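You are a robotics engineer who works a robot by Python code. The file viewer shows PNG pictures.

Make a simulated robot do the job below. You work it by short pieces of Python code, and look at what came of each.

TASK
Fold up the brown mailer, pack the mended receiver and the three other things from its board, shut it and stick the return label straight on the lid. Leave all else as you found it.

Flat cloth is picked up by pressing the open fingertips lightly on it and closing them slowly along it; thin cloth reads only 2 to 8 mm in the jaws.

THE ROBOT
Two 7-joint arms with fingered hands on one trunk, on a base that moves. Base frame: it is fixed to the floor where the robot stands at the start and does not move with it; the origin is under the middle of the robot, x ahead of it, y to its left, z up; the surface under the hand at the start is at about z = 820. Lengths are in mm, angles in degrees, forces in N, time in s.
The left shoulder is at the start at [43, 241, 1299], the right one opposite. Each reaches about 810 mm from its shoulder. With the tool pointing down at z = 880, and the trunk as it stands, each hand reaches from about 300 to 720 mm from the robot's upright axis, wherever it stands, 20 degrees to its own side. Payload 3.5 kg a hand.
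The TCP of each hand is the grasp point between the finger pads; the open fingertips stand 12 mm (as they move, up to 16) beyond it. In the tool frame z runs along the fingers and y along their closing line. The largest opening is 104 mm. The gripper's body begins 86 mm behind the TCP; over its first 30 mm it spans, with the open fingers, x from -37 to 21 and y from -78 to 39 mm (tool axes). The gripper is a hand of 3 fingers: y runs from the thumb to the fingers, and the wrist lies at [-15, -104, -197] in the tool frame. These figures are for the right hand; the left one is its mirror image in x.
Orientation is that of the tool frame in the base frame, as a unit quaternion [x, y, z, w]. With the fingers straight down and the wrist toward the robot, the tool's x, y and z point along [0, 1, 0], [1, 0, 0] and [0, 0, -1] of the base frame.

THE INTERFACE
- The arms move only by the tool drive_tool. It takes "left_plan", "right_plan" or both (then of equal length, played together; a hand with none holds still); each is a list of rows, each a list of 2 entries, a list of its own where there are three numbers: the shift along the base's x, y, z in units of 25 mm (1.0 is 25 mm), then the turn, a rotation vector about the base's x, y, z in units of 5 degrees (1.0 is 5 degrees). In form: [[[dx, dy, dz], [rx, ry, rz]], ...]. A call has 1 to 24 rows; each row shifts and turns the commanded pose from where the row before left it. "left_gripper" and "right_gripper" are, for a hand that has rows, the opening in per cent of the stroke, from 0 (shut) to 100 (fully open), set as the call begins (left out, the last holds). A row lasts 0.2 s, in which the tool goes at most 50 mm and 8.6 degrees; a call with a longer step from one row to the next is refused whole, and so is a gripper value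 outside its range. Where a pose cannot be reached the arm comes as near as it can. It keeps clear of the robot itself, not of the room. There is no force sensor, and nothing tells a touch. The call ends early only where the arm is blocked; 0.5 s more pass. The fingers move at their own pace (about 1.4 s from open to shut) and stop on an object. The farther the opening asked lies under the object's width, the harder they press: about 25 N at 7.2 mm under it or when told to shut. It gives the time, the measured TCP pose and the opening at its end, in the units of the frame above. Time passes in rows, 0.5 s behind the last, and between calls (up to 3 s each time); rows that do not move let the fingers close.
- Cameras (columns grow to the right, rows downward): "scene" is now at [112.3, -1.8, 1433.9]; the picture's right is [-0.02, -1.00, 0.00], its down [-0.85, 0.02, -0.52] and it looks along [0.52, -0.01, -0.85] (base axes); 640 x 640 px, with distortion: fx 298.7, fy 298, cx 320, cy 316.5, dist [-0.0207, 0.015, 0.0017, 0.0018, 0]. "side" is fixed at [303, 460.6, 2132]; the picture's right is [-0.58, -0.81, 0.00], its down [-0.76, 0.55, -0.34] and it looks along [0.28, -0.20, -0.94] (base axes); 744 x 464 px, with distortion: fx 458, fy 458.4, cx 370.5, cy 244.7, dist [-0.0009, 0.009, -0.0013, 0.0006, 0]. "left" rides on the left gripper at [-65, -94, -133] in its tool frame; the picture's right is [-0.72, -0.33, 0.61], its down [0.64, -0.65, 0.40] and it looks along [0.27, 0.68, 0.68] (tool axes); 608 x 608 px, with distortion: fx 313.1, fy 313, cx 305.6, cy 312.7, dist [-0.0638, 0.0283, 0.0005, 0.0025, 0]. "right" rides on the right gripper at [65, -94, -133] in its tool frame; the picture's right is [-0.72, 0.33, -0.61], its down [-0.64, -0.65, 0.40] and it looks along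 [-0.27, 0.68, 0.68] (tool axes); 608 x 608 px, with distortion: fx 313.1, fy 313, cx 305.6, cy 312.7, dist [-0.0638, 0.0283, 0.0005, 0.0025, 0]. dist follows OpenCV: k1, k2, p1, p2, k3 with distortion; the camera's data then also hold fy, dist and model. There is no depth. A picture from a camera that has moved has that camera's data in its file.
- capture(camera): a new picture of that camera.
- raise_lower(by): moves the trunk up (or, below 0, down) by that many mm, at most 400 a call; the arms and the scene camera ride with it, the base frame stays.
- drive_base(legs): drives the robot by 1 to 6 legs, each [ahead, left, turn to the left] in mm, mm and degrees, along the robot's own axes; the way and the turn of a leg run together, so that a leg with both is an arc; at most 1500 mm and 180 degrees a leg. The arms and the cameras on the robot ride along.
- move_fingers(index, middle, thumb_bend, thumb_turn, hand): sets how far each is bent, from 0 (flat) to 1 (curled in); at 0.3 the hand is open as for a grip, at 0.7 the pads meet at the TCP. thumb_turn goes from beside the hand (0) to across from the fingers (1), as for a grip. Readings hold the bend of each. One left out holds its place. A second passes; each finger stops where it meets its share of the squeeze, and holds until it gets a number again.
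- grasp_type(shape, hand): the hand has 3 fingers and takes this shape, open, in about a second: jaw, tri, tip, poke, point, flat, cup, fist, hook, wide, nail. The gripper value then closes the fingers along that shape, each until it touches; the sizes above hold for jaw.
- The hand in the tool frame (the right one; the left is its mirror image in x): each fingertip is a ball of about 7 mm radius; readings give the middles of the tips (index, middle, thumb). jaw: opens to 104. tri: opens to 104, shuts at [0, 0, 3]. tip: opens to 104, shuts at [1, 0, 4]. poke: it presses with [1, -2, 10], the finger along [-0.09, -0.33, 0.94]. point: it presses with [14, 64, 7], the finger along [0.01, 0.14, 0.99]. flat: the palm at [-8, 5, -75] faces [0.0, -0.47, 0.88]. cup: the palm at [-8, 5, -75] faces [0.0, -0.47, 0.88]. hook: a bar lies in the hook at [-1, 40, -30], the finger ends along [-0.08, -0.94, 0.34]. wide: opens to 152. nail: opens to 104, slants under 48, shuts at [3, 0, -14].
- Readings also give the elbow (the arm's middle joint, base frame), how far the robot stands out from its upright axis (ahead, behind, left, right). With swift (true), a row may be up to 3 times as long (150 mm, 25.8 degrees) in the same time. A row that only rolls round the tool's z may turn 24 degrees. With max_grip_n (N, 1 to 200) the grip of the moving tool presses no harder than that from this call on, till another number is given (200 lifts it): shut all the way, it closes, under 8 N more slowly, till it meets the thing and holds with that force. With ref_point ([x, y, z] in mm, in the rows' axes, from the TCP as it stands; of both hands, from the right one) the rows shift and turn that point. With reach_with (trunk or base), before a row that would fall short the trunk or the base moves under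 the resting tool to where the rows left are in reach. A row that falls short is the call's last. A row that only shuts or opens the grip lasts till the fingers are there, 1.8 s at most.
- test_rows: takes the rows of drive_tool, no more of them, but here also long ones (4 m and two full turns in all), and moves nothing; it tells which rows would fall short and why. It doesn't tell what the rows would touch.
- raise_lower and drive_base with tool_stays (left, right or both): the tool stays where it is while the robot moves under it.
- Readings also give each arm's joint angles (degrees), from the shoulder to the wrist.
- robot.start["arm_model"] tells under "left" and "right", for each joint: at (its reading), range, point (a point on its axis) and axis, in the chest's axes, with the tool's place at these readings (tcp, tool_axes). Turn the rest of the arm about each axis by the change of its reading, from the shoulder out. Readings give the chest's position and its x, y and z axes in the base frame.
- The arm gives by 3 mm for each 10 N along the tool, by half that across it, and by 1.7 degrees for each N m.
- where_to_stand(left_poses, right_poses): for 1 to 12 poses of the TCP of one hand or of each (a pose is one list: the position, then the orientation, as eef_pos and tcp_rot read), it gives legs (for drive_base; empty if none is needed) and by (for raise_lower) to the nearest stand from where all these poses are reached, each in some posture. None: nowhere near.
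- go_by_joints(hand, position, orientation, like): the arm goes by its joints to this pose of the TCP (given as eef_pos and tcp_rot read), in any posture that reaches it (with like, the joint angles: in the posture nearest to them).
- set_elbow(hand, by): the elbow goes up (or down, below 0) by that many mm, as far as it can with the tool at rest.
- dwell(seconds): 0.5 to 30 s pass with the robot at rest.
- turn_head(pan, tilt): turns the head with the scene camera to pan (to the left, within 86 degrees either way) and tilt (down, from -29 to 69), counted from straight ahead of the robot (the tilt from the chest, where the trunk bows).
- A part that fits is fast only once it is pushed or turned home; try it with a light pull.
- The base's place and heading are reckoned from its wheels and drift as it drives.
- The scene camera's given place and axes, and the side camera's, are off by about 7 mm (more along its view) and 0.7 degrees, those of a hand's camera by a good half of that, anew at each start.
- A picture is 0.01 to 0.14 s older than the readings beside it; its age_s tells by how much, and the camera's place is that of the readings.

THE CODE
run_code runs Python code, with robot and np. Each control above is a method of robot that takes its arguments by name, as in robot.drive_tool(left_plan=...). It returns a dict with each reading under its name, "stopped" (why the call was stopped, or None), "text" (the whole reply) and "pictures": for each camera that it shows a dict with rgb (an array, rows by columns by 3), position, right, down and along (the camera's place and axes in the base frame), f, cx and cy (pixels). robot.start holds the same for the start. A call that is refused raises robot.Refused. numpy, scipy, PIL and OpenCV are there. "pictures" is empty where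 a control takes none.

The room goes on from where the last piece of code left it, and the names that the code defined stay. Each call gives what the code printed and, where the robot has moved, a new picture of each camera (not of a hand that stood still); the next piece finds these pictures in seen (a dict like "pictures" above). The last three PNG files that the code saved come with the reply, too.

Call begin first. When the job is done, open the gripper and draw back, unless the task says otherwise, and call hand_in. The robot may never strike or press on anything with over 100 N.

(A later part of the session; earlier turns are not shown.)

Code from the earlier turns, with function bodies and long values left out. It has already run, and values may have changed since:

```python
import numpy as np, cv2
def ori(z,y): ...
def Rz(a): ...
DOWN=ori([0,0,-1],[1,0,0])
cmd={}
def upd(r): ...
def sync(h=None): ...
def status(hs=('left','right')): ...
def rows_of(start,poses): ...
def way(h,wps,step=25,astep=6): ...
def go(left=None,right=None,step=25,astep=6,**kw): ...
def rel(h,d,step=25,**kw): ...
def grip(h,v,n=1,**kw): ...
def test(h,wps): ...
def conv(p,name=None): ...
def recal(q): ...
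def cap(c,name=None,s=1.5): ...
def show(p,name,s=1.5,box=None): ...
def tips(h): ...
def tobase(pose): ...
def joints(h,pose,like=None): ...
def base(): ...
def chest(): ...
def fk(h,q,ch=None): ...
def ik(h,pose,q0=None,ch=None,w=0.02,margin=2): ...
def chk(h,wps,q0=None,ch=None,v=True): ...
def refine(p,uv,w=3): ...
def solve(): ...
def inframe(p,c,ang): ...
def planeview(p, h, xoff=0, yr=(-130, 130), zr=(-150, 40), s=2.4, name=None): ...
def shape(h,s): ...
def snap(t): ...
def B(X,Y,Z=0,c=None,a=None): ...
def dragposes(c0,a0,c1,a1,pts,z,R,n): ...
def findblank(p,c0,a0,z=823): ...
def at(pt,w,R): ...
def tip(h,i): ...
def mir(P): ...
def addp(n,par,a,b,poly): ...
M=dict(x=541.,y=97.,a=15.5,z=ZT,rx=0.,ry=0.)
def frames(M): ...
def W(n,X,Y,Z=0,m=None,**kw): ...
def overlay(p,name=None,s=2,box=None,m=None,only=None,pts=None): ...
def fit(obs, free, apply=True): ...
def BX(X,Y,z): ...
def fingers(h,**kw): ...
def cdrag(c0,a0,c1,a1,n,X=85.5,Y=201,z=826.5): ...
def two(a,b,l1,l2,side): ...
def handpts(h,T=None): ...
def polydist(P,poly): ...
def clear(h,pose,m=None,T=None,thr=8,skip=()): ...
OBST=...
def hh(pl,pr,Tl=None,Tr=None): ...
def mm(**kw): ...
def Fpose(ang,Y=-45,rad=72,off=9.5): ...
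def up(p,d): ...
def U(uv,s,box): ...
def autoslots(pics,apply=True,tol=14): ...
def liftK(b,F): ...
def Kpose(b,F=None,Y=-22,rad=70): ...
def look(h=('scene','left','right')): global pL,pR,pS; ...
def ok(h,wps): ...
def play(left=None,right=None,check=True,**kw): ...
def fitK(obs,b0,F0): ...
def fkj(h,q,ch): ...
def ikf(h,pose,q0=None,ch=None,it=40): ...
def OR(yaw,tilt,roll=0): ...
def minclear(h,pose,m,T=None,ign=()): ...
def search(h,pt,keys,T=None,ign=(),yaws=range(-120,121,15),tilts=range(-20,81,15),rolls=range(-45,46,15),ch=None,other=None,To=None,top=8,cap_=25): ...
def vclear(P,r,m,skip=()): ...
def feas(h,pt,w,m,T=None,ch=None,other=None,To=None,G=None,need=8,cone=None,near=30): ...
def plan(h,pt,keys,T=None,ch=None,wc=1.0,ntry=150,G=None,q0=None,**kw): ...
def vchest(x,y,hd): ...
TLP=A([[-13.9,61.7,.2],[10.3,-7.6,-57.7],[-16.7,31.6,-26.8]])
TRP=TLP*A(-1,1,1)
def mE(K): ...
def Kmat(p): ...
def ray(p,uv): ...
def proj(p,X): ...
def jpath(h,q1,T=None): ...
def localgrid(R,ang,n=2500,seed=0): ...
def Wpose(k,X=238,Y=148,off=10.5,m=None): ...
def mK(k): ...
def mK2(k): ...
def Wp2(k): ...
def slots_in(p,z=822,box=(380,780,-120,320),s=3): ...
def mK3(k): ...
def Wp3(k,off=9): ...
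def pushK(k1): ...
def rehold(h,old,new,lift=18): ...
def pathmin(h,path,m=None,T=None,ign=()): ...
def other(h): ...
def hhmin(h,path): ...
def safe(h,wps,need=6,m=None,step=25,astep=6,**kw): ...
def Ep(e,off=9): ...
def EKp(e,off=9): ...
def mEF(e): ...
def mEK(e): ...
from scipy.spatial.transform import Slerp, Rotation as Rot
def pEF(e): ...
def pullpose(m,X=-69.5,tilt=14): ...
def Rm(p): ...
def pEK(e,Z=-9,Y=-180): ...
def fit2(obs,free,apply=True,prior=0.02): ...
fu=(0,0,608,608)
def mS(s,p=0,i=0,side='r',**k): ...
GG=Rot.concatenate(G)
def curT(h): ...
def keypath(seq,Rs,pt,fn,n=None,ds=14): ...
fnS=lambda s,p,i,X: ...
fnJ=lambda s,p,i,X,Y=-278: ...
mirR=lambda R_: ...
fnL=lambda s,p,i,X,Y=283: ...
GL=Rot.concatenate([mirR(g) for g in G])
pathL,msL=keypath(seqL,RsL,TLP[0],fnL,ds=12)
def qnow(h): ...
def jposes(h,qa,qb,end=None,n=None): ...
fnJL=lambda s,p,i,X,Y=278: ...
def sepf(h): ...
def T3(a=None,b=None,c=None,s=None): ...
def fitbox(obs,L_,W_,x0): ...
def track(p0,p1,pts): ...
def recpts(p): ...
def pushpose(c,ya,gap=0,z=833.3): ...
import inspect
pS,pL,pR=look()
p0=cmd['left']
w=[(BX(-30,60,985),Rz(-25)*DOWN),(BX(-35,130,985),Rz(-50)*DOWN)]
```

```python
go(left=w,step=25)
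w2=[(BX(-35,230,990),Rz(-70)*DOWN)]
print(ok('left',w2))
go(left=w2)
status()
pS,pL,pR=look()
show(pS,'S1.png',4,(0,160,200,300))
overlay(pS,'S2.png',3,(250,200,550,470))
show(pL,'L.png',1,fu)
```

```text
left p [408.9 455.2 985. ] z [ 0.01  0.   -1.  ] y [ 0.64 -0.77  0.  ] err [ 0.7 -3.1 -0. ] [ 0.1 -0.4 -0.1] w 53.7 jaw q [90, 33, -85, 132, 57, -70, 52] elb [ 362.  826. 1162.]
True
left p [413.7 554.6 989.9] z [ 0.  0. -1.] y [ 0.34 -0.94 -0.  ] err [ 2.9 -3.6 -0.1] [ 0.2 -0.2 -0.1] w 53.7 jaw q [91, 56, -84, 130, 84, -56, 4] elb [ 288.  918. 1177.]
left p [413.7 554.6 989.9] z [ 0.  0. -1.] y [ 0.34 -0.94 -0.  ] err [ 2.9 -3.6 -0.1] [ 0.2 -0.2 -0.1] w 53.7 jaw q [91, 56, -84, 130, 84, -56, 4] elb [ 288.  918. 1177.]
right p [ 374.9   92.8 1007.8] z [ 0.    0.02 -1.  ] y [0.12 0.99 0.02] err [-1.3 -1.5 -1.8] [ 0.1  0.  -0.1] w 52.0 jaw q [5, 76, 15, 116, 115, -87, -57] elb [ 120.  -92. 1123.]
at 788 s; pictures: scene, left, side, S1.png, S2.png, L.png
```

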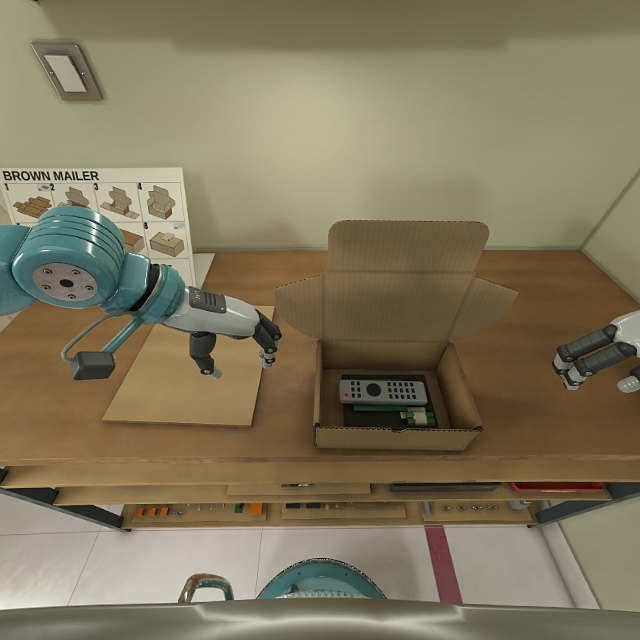

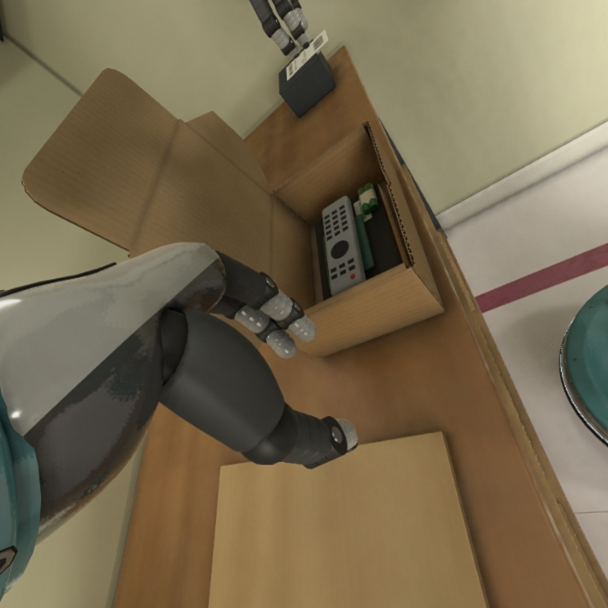

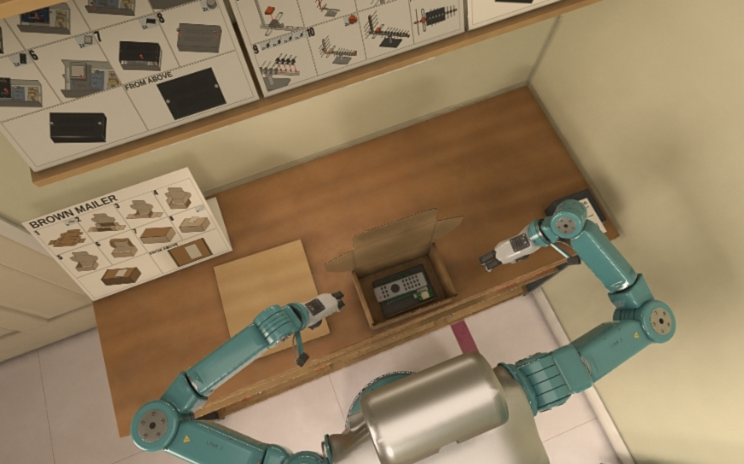

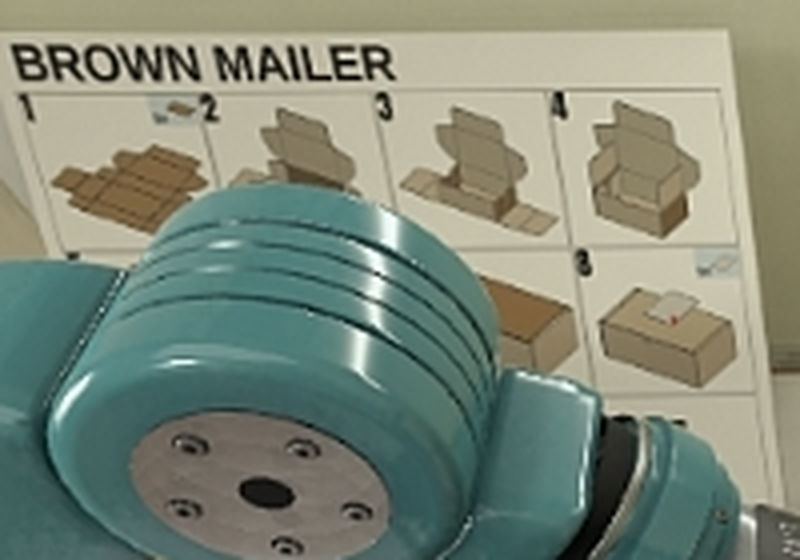

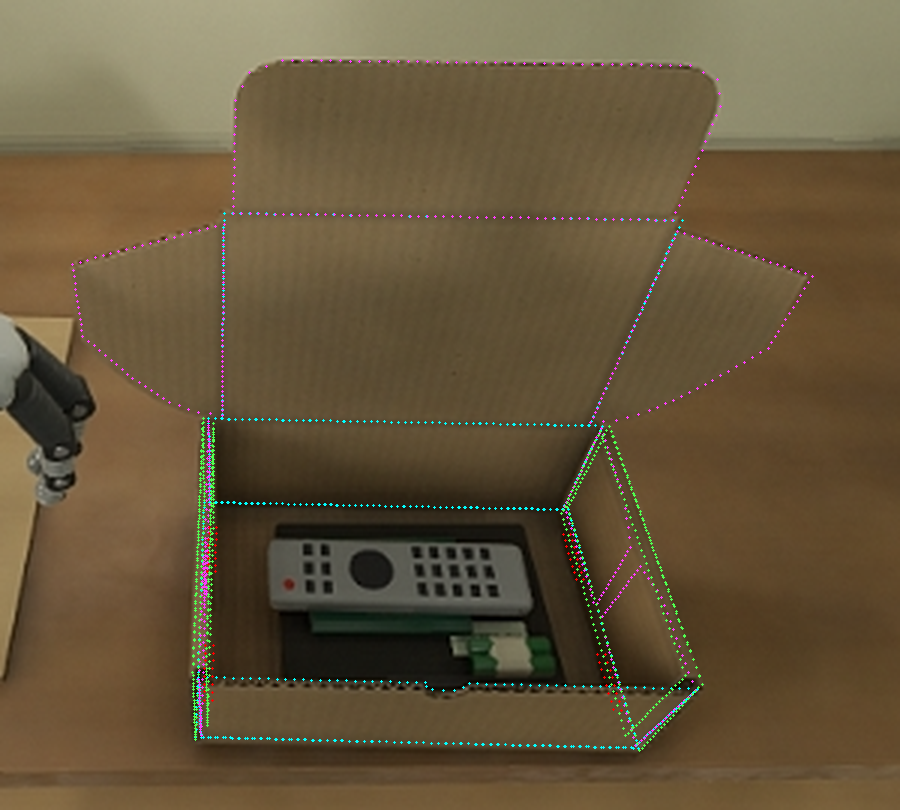

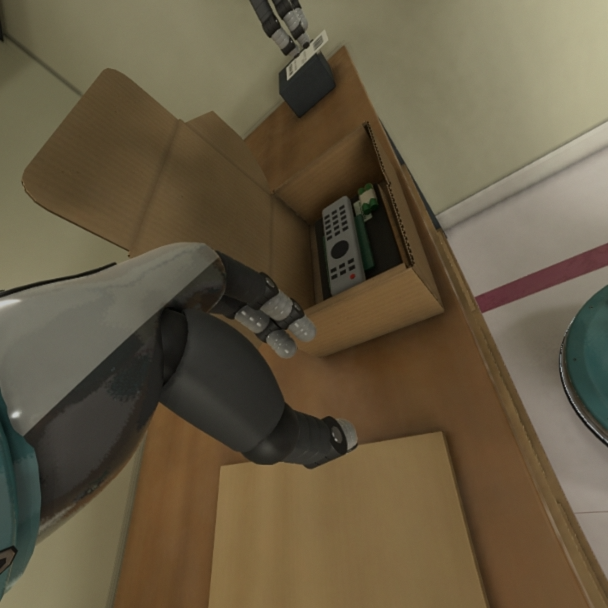

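```python
pS0=pS
r=robot.drive_base(legs=[[-96,-116,0]]); upd(r); sync()
print(r['stopped'], base())
shape('left','point'); shape('right','point')
r=robot.dwell(seconds=2); upd(r); sync()
status()
pS,pL,pR=look()
overlay(pS,'S2.png',3,(190,180,450,420))
overlay(pL,'L.png',1.5,fu)
overlay(pR,'R.png',1.5,fu)
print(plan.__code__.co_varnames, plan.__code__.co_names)
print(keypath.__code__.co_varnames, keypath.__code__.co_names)
print(TLP,TRP)
```

```text
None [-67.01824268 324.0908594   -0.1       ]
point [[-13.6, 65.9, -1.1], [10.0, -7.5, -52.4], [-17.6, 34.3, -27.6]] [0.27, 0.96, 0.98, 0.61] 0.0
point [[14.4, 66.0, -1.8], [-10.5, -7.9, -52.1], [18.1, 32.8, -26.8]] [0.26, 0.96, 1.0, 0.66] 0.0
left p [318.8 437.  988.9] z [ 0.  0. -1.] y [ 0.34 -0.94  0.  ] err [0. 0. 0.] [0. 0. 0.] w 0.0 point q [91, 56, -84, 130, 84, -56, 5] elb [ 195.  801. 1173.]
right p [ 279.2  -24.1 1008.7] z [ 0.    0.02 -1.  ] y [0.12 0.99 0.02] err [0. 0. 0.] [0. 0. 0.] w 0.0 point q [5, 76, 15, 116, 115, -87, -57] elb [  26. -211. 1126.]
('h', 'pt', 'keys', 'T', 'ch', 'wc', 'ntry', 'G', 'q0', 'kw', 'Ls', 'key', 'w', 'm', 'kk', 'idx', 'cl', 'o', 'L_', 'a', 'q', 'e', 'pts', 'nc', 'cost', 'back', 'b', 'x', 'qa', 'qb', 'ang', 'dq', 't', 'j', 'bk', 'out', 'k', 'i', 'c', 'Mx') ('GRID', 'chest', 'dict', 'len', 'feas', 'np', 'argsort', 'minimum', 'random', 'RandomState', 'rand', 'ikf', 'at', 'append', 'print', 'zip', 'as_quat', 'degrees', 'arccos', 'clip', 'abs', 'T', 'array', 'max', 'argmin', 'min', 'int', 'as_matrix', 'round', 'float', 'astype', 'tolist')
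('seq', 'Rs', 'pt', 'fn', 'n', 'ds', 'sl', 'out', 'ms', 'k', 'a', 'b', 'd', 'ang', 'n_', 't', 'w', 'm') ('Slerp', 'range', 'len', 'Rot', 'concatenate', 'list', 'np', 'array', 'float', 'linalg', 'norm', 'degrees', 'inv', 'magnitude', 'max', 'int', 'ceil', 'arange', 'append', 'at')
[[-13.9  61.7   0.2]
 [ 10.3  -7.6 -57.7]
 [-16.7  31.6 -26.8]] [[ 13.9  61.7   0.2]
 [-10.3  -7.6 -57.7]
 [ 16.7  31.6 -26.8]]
at 794 s; pictures: scene, right, left, side, S2.png, L.png, R.png
```

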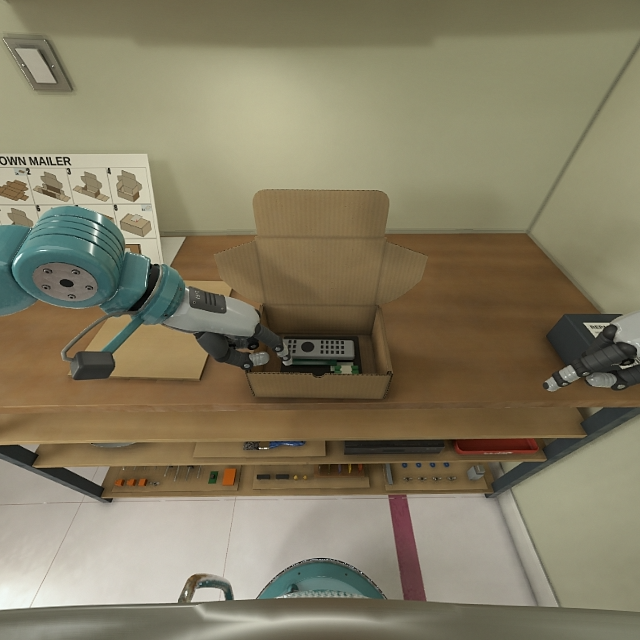

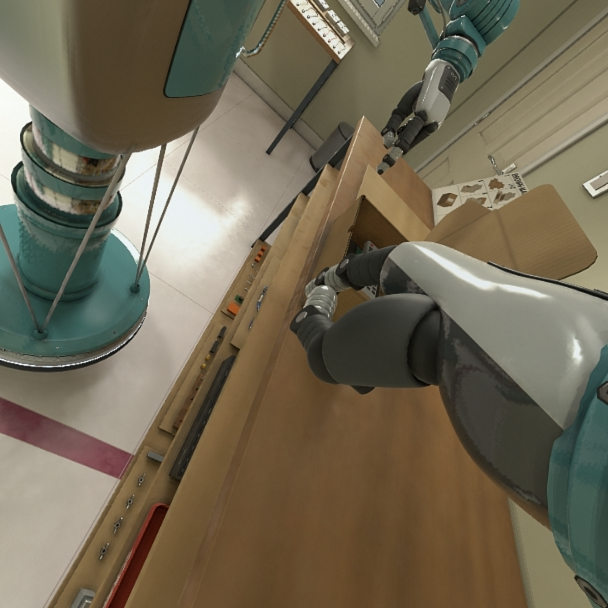

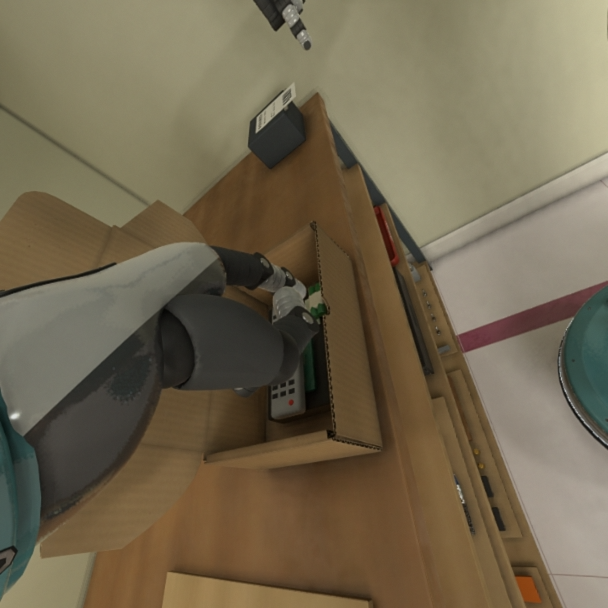

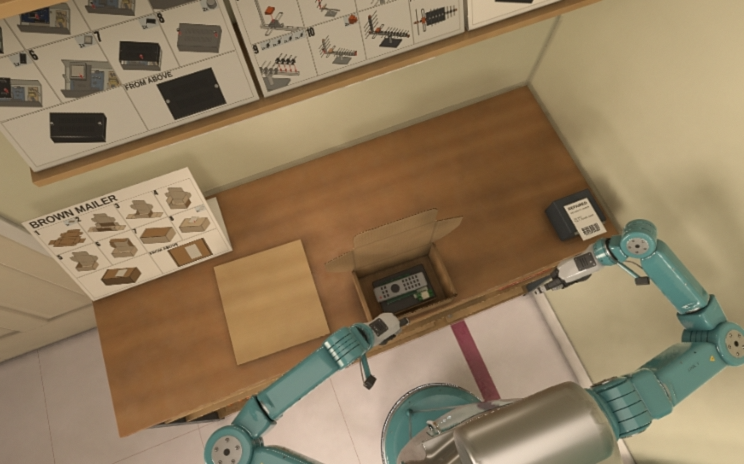

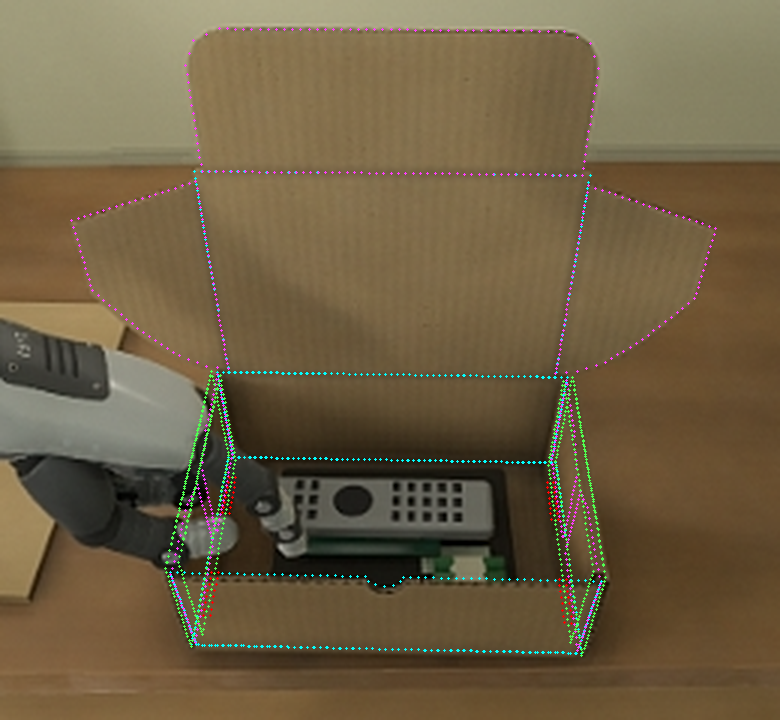

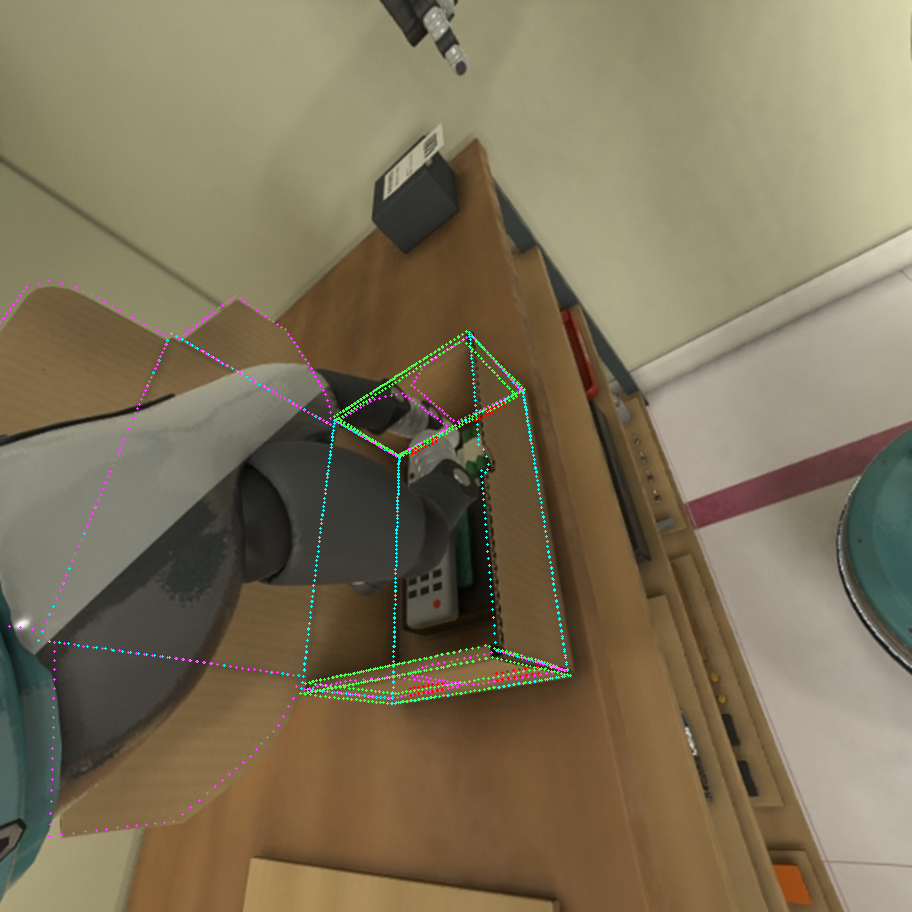

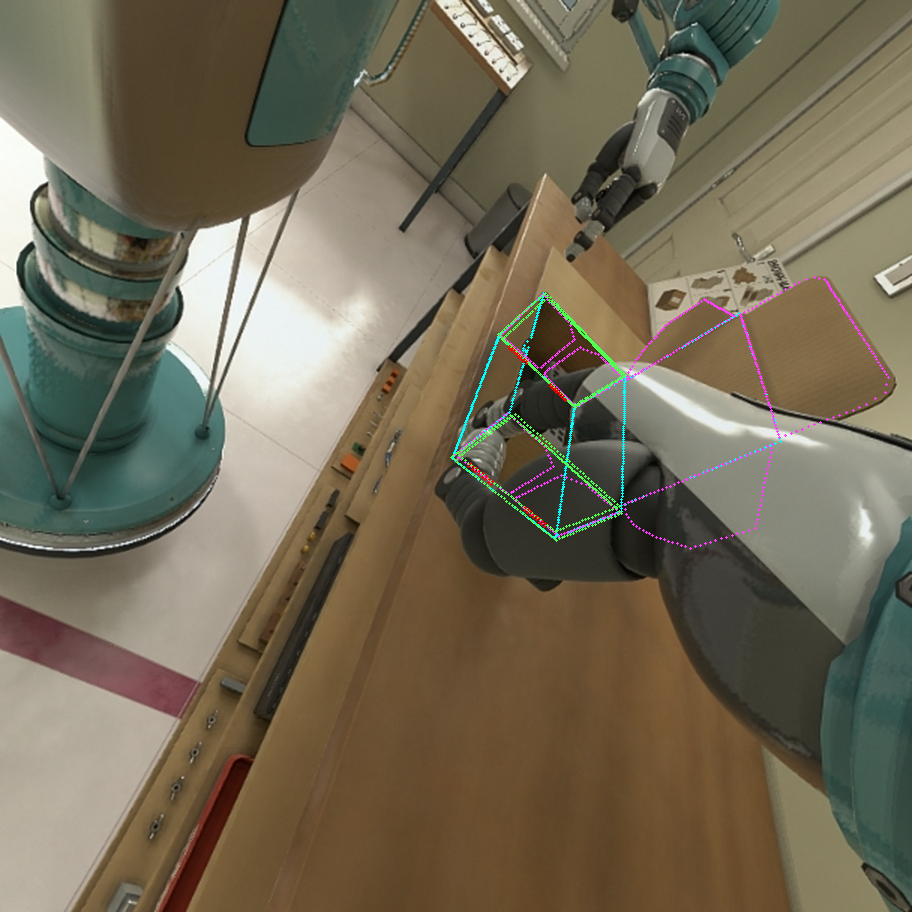

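```python
import time
TL_=curT('left'); TR_=curT('right'); print(TL_,TR_)
print([ (k,v) for k,v in OBST.items()] if isinstance(OBST,dict) else OBST)
for a in (-12,0,30,60,90,120): print(a, np.round(W('Wl',258,172,-9,m=mm(Wl=a)),1))
print(W('L',270,0,9), W('T',380,0,-9))
t=time.time()
seqL=[-14,0,30,60,90,120]
fnL=lambda a:(W('Wl',258,172,-9,m=mm(Wl=a)),mm(Wl=max(a,0)))
keys=[fnL(a) for a in seqL]
RsL=plan('left',TLP[0],keys,T=TLP,G=GL,need=10)
print(time.time()-t)
```

```text
[[-14.4  62.1  -0.2]
 [  9.8  -7.8 -56.5]
 [-16.7  31.3 -26.8]] [[ 14.5  62.3  -0.6]
 [-10.4  -6.9 -57.2]
 [ 17.2  29.8 -26.6]]
[('table', ((345, -360, 785), (945, 1150, 820))), ('disp', ((362, -295, 820), (508, -176, 903))), ('board', ((400, 550, 820), (712, 835, 828))), ('recv', ((512, 750, 820), (660, 797, 843))), ('wall', ((-500, -500, 0), (1000, -372, 2000))), ('card', ((735, 745, 820), (945, 1140, 1130))), ('rin', ((380, 254, 820), (485, 408, 853)))]
-12 [ 548.7  493.3 1000.4]
0 [ 536.4  496.9 1000.7]
30 [ 504.9  494.1 1001.5]
60 [ 479.   475.9 1002.2]
90 [ 465.6  447.2 1002.5]
120 [ 468.4  415.7 1002.4]
[ 514.23662941  325.39253014 1013.16997027] [ 537.19797193  324.78703341 1122.25513377]
6 6 | 13 13 | 255 150 | 817 150 | 1400 150 | 1814 150 | 
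z [-0.3  -0.95  0.09] y [ 0.34 -0.2  -0.92] cl 11 [89, 39, -86, 48, 148, -82, 62]
z [-0.28 -0.93  0.23] y [ 0.38 -0.33 -0.87] cl 12 [83, 45, -85, 55, 157, -77, 55]
z [-0.3  -0.95  0.09] y [ 0.34 -0.2  -0.92] cl 17 [88, 51, -87, 69, 148, -73, 66]
z [-0.35 -0.94  0.  ] y [ 0.41 -0.16 -0.9 ] cl 25 [88, 55, -86, 82, 142, -66, 68]
z [-0.12 -0.99 -0.05] y [ 0.64 -0.04 -0.77] cl 28 [84, 66, -87, 111, 123, -33, 82]
z [-0.12 -0.99 -0.05] y [ 0.64 -0.04 -0.77] cl 35 [86, 61, -89, 112, 117, -30, 90]
5.576896905899048
at 794 s; pictures: none, as the robot has not moved
```

```python
pathL,msL=keypath(seqL,RsL,TLP[0],fnL)
print(len(pathL), ok('left',pathL[:1]))
supR=W('L',275,-25,8.5)
keysR=[(supR,mm(Wl=120))]
RsR=plan('right',TRP[0],keysR,T=TRP,G=GG,need=20,other=pathL[-1],To=TLP)
psup=at(TRP[0],supR,RsR[0]); print(psup)
print(min(hh(p,psup,TLP,TRP) for p in pathL) if np.isscalar(hh(pathL[0],psup,TLP,TRP)) else [hh(p,psup,TLP,TRP) for p in pathL[::4]])
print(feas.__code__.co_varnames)
```

```text
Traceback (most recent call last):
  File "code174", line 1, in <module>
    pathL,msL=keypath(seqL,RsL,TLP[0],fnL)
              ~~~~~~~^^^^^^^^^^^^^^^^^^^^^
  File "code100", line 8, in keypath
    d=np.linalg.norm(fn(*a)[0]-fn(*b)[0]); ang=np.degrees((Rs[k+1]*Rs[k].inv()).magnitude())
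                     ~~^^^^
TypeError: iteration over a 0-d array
at 794 s; pictures: none, as the robot has not moved
```

```python
seqL=[(a,) for a in (-14,0,30,60,90,120)]
pathL,msL=keypath(seqL,RsL,TLP[0],fnL)
print(len(pathL), ok('left',pathL[:1]))
supR=W('L',275,-25,8.5)
keysR=[(supR,mm(Wl=120))]
RsR=plan('right',TRP[0],keysR,T=TRP,G=GG,need=20,other=pathL[-1],To=TLP)
psup=at(TRP[0],supR,RsR[0]); print(psup)
print([hh(p,psup,TLP,TRP) for p in pathL[::4]])
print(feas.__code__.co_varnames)
```

```text
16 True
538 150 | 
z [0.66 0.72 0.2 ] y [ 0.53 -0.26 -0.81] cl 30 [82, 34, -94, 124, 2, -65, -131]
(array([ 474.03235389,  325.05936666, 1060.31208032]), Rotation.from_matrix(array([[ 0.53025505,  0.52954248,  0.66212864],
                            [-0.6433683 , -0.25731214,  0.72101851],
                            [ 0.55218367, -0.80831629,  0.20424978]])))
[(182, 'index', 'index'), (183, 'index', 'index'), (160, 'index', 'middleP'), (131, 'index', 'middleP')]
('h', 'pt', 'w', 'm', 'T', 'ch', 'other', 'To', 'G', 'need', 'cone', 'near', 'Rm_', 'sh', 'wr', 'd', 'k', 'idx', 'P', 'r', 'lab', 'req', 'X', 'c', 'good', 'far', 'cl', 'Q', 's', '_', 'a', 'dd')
at 794 s; pictures: scene, side
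```

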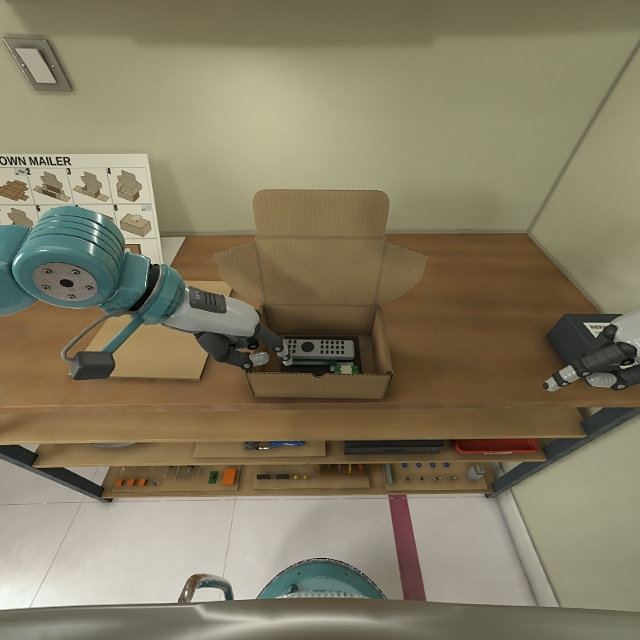

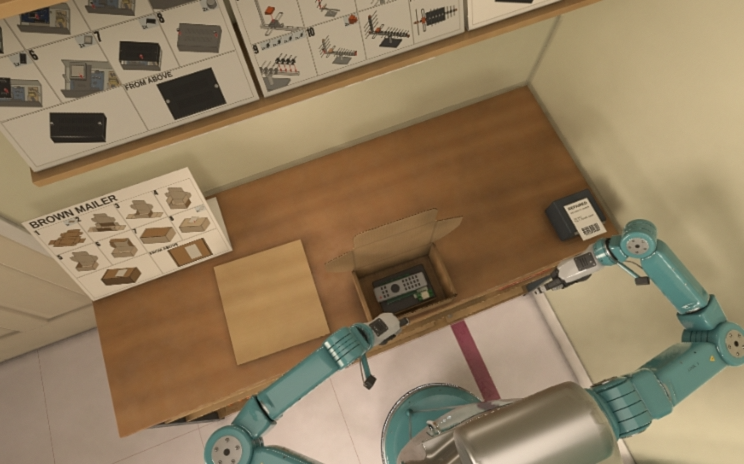

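```python
fnR=lambda a:(W('Wr',258,-172,-9,m=mm(Wr=a,Wl=88)),mm(Wr=max(a,0),Wl=88))
RsRw=[mirR(R) for R in RsL]
q=qnow('right')
for (a,),R in zip(seqL,RsRw):
    p=at(TRP[0],fnR(a)[0],R); q,e,pts=ikf('right',p,q)
    print(a,np.round(q),np.round(e,1),minclear('right',p,fnR(a)[1],TRP))
for ang in (60,90):
    Gs=localgrid(cmd['right'][1],ang,4000)
    Rr=plan('right',TRP[0],keysR,T=TRP,G=Gs,need=15,other=pathL[-1],To=TLP,q0=qnow('right'))
```

```text
-14 [ 70.  33. -38.  52. 111. -94.  74.] 0.1 (12, 'Wr:middleP')
0 [ 60.  37. -32.  59. 118. -90.  71.] 0.1 (1, 'Wr:index')
30 [ 60.  42. -35.  72. 114. -89.  82.] 0.1 (1, 'Wr:index')
60 [ 57.  45. -35.  85. 112. -85.  84.] 0.0 (1, 'Wr:index')
90 [ 42.  53. -32. 112.  97. -57.  96.] 0.2 (1, 'Wr:index')
120 [ 45.  49. -36. 113.  92. -57. 101.] 0.0 (1, 'Wr:index')
226 150 | 
z [ 0.57 -0.23 -0.79] y [0.67 0.69 0.28] cl 26 [54, 25, -52, 122, 10, -82, 11]
515 150 | 
z [ 0.51  0.1  -0.85] y [0.83 0.2  0.52] cl 25 [37, 17, -44, 124, -7, -77, 38]
at 796 s; pictures: scene, side
```

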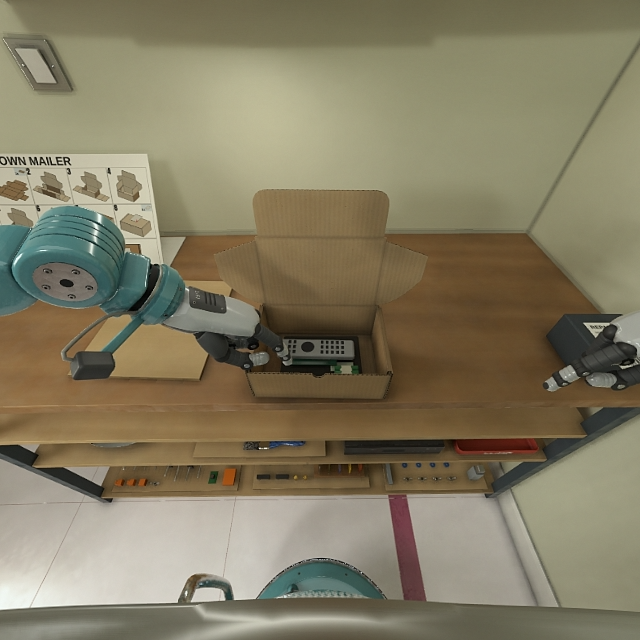

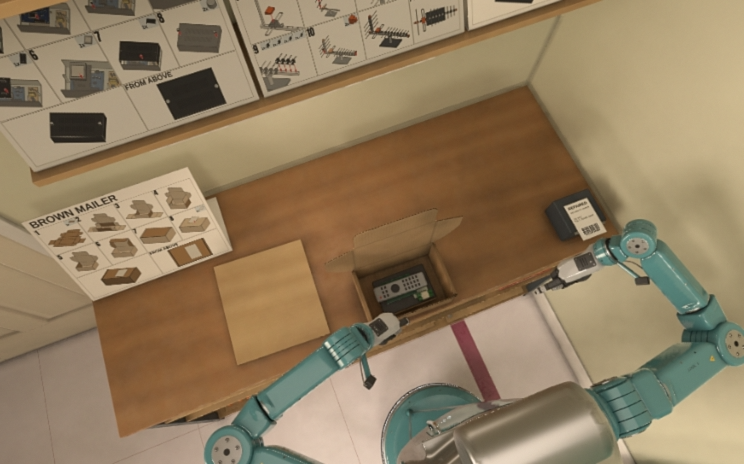

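```python
wA=at(TLP[0],np.array([420,560,1020.]),RsL[-1])
wB=at(TLP[0],np.array([500,570,1008.]),RsL[2])
wC=at(TLP[0],np.array([549,545,1001.]),RsL[0])
wl=[wA,wB,wC,pathL[0]]
print(ok('left',wl)); print(pathmin('left',way('left',wl),T=TLP))
print(chk('left',wl))
```

```text
True
(11, 'Wl:middleP')
left [ 370.  564. 1059.] ep 0 er 0 [85, 85, -87, 111, 141, -46, 61] elb [  57.  864. 1183.] wr [ 316.  765. 1140.]
left [ 467.  586. 1059.] ep 0 er 0 [89, 54, -87, 59, 150, -85, 60] elb [ 200.  793. 1164.] wr [ 478.  798. 1131.]
left [ 516.  561. 1052.] ep 0 er 0 [89, 39, -87, 36, 149, -91, 56] elb [ 252.  733. 1158.] wr [ 527.  773. 1124.]
left [ 518.  509. 1052.] ep 0 er 0 [89, 39, -87, 48, 149, -81, 61] elb [ 251.  734. 1157.] wr [ 529.  720. 1123.]
[(array([ 85.34859006,  84.72361363, -87.25031796, 111.16618899, 141.1280512 , -46.15639918,  61.32616834]), np.float64(0.0023936621241468664), np.float64(0.001414014129018695)), (array([ 88.67497924,  53.96465282, -87.08248736,  58.88476123, 149.53541555, -84.77252939,  59.66916318]), np.float64(0.016668555726951452), np.float64(0.004625771775012994)), (array([ 89.26936937,  38.79948628, -87.27239153,  36.41769705, 149.26207434, -91.03521908,  55.91070986]), np.float64(0.012173319989169927), np.float64(0.002975256000211156)), (array([ 89.06327022,  39.04305349, -87.43061591,  47.65589984, 149.02317492, -81.44498248,  61.29095901]), np.float64(0.004343253076502045), np.float64(0.0012507757692677651))]
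at 796 s; pictures: scene, side
```

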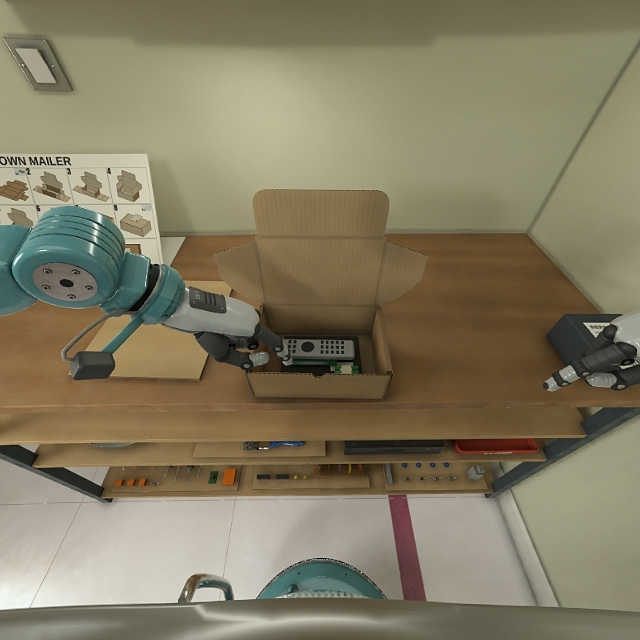

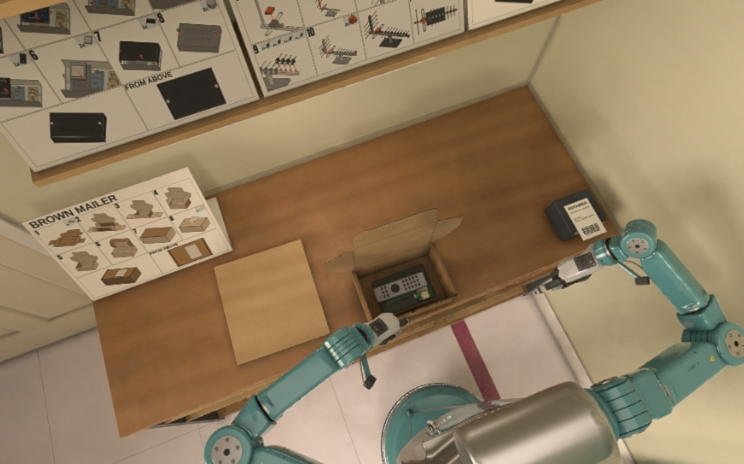

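```python
go(left=wl,step=25,astep=7)
Rsup=ori([0.57,-0.10,-0.79],[0.70,0.62,0.40])
psup=at(TRP[0],supR,Rsup)
print(minclear('right',psup,M,TRP), clear('right',psup,M,TRP,thr=30))
wr_=[up(psup,np.array([-110,-110,10.])),up(psup,np.array([-25,0,0.]))]
print(ok('right',wr_), pathmin('right',way('right',wr_),T=TRP))
chk('right',wr_)
if ok('right',wr_) is True and pathmin('right',way('right',wr_),T=TRP)[0]>10:
    go(right=wr_,step=25,astep=7)
status()
pS,pL,pR=look()
overlay(pL,'L.png',1.5,fu)
overlay(pR,'R.png',1.5,fu)
```

```text
left p [ 516.9  509.1 1052.7] z [-0.31 -0.95  0.09] y [ 0.34 -0.2  -0.92] err [-0.6  0.6  1. ] [ 0.2  0.1 -0.3] w 0.0 point q [85, 38, -76, 47, 140, -84, 64] elb [ 252.  733. 1144.]
(0, 'L:index') {'L:indexP': 27, 'L:index': 0, 'L:middleP': 29, 'L:middle': 29, 'T:indexP': 29, 'T:index': 27}
right hand would fall short: row 1, 2 (row 1: joint 4 at its end (1 is at the shoulder); short by 67.0 mm and 21.0 degrees; another posture of the arm reaches the last pose; with reach_with the robot looks for a place from which the rows are in reach)
False (25, 'L:index')
right [ 369.  142. 1009.] ep 37 er 4 [20, 35, -15, 142, 26, -73, -3] elb [ 82. -83. 957.] wr [ 236.   73. 1131.]
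right [454. 252. 999.] ep 0 er 0 [33, 14, -35, 128, 1, -78, 0] elb [149.  27. 938.] wr [ 275.  196. 1122.]
right hand would fall short: row 1, 2 (row 1: joint 4 at its end (1 is at the shoulder); short by 67.0 mm and 21.0 degrees; another posture of the arm reaches the last pose; with reach_with the robot looks for a place from which the rows are in reach)
left p [ 516.9  509.1 1052.7] z [-0.31 -0.95  0.09] y [ 0.34 -0.2  -0.92] err [-0.6  0.6  1. ] [ 0.2  0.1 -0.3] w 0.0 point q [85, 38, -76, 47, 140, -84, 64] elb [ 252.  733. 1144.]
right p [ 279.1  -24.2 1008.7] z [ 0.    0.02 -1.  ] y [0.12 0.99 0.02] err [-0.1 -0.   0. ] [0. 0. 0.] w 0.0 point q [5, 76, 15, 116, 115, -87, -57] elb [  25. -208. 1125.]
at 804 s; pictures: scene, left, side, L.png, R.png
```

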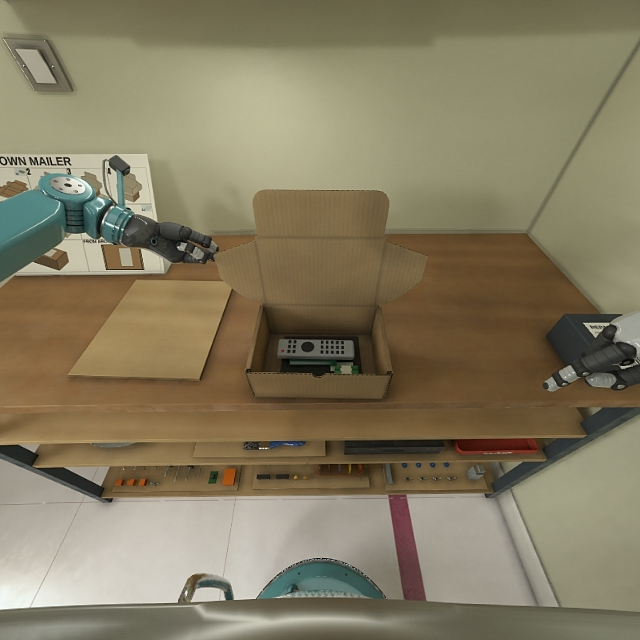

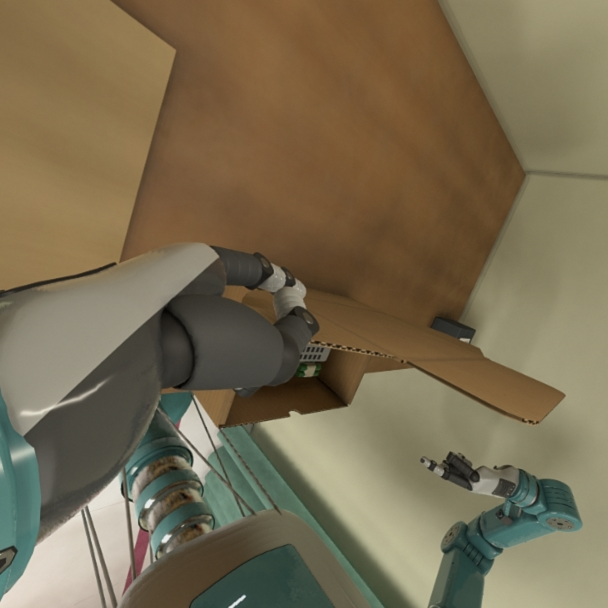

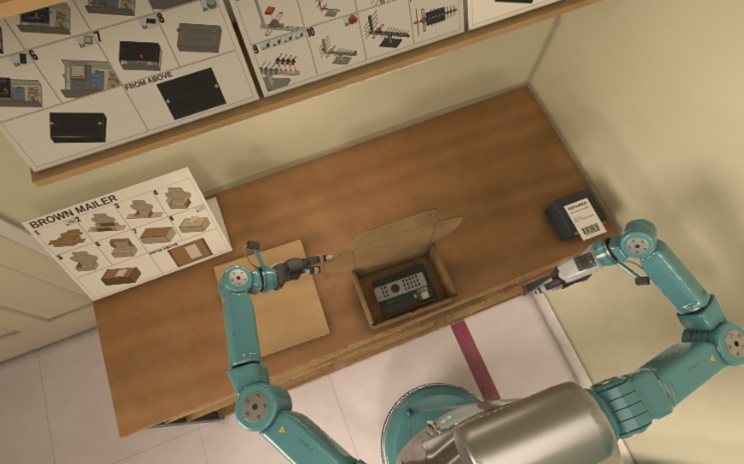

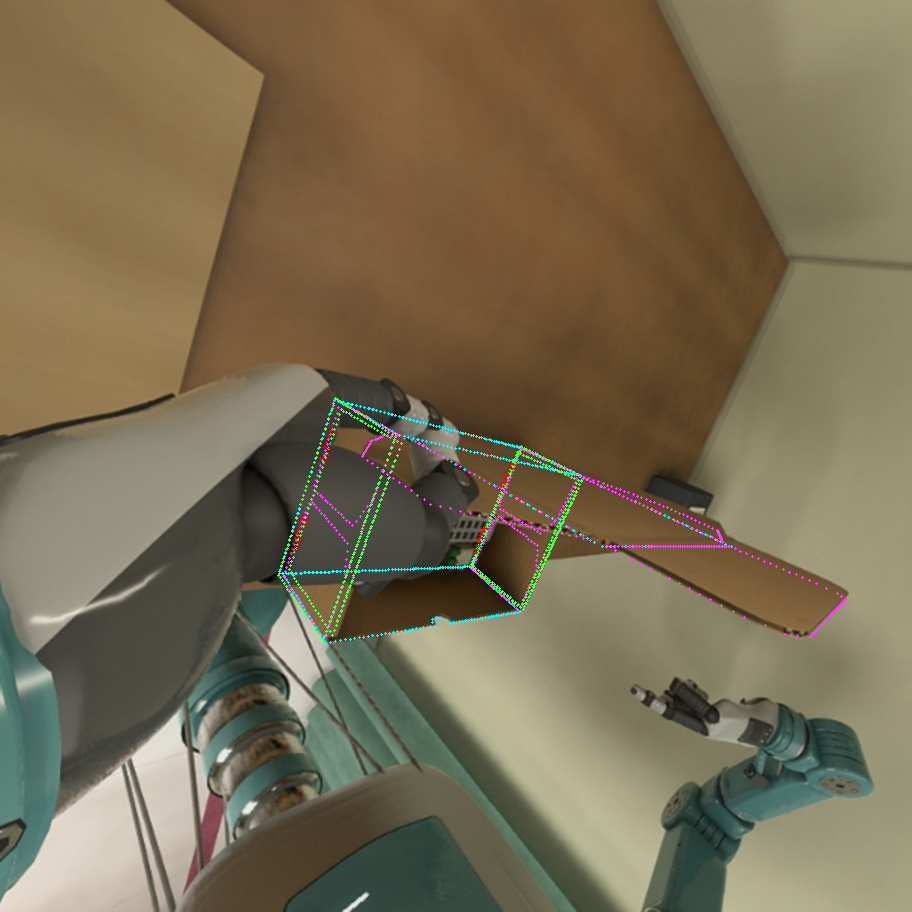

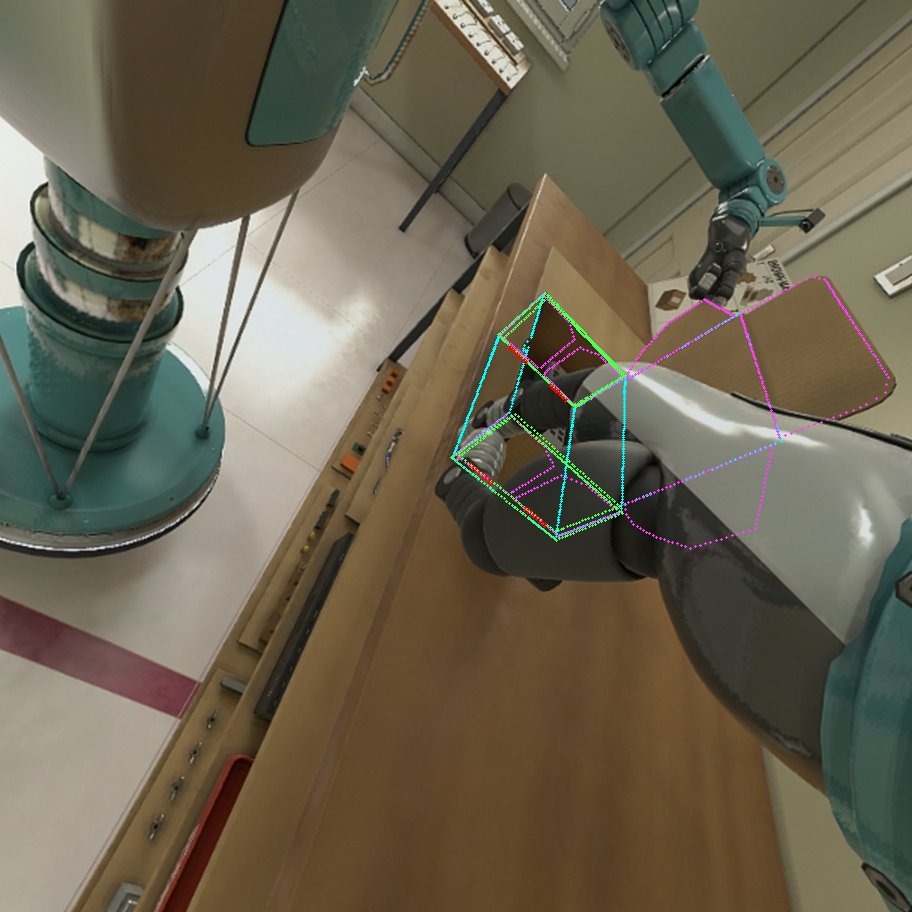

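```python
R0=cmd['right'][1]
Rmid=Slerp([0,1],Rot.concatenate([R0,Rsup]))(0.45)
wr_=[at(TRP[0],np.array([420,150,1015.]),R0), at(TRP[0],np.array([465,250,1018.]),Rmid), up(psup,np.array([-20,0,0.]))]
o=ok('right',wr_); pm=pathmin('right',way('right',wr_),T=TRP); print(o,pm)
chk('right',wr_)
if o is True and pm[0]>10:
    go(right=wr_,step=25,astep=7)
    status()
    pS,pL,pR=look()
    overlay(pR,'R.png',1.5,fu)
```

```text
True (20, 'L:index')
right [ 427.   87. 1014.] ep 0 er 0 [58, 39, -22, 93, 88, -102, -46] elb [ 203.  -95. 1061.] wr [ 429.  -22. 1209.]
right [ 450.  189. 1012.] ep 0 er 0 [48, 29, -23, 115, 57, -86, -21] elb [ 195.  -52. 1008.] wr [ 360.   84. 1188.]
right [459. 252. 999.] ep 0 er 0 [34, 15, -36, 127, 2, -78, 1] elb [154.  22. 942.] wr [ 280.  196. 1122.]
right p [457.9 251.  999.4] z [ 0.58 -0.1  -0.81] y [0.68 0.61 0.41] err [-0.7 -0.8  0.5] [ 0.1 -0.   0.1] w 0.0 point q [42, 24, -45, 127, 4, -77, 13] elb [180. -17. 972.]
left p [ 517.   509.5 1052.8] z [-0.31 -0.95  0.09] y [ 0.34 -0.2  -0.92] err [-0.5  1.   1.1] [ 0.2  0.1 -0.3] w 0.0 point q [85, 38, -76, 47, 140, -84, 64] elb [ 252.  733. 1144.]
right p [457.9 251.  999.4] z [ 0.58 -0.1  -0.81] y [0.68 0.61 0.41] err [-0.7 -0.8  0.5] [ 0.1 -0.   0.1] w 0.0 point q [42, 24, -45, 127, 4, -77, 13] elb [180. -17. 972.]
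at 808 s; pictures: scene, right, side, R.png
```

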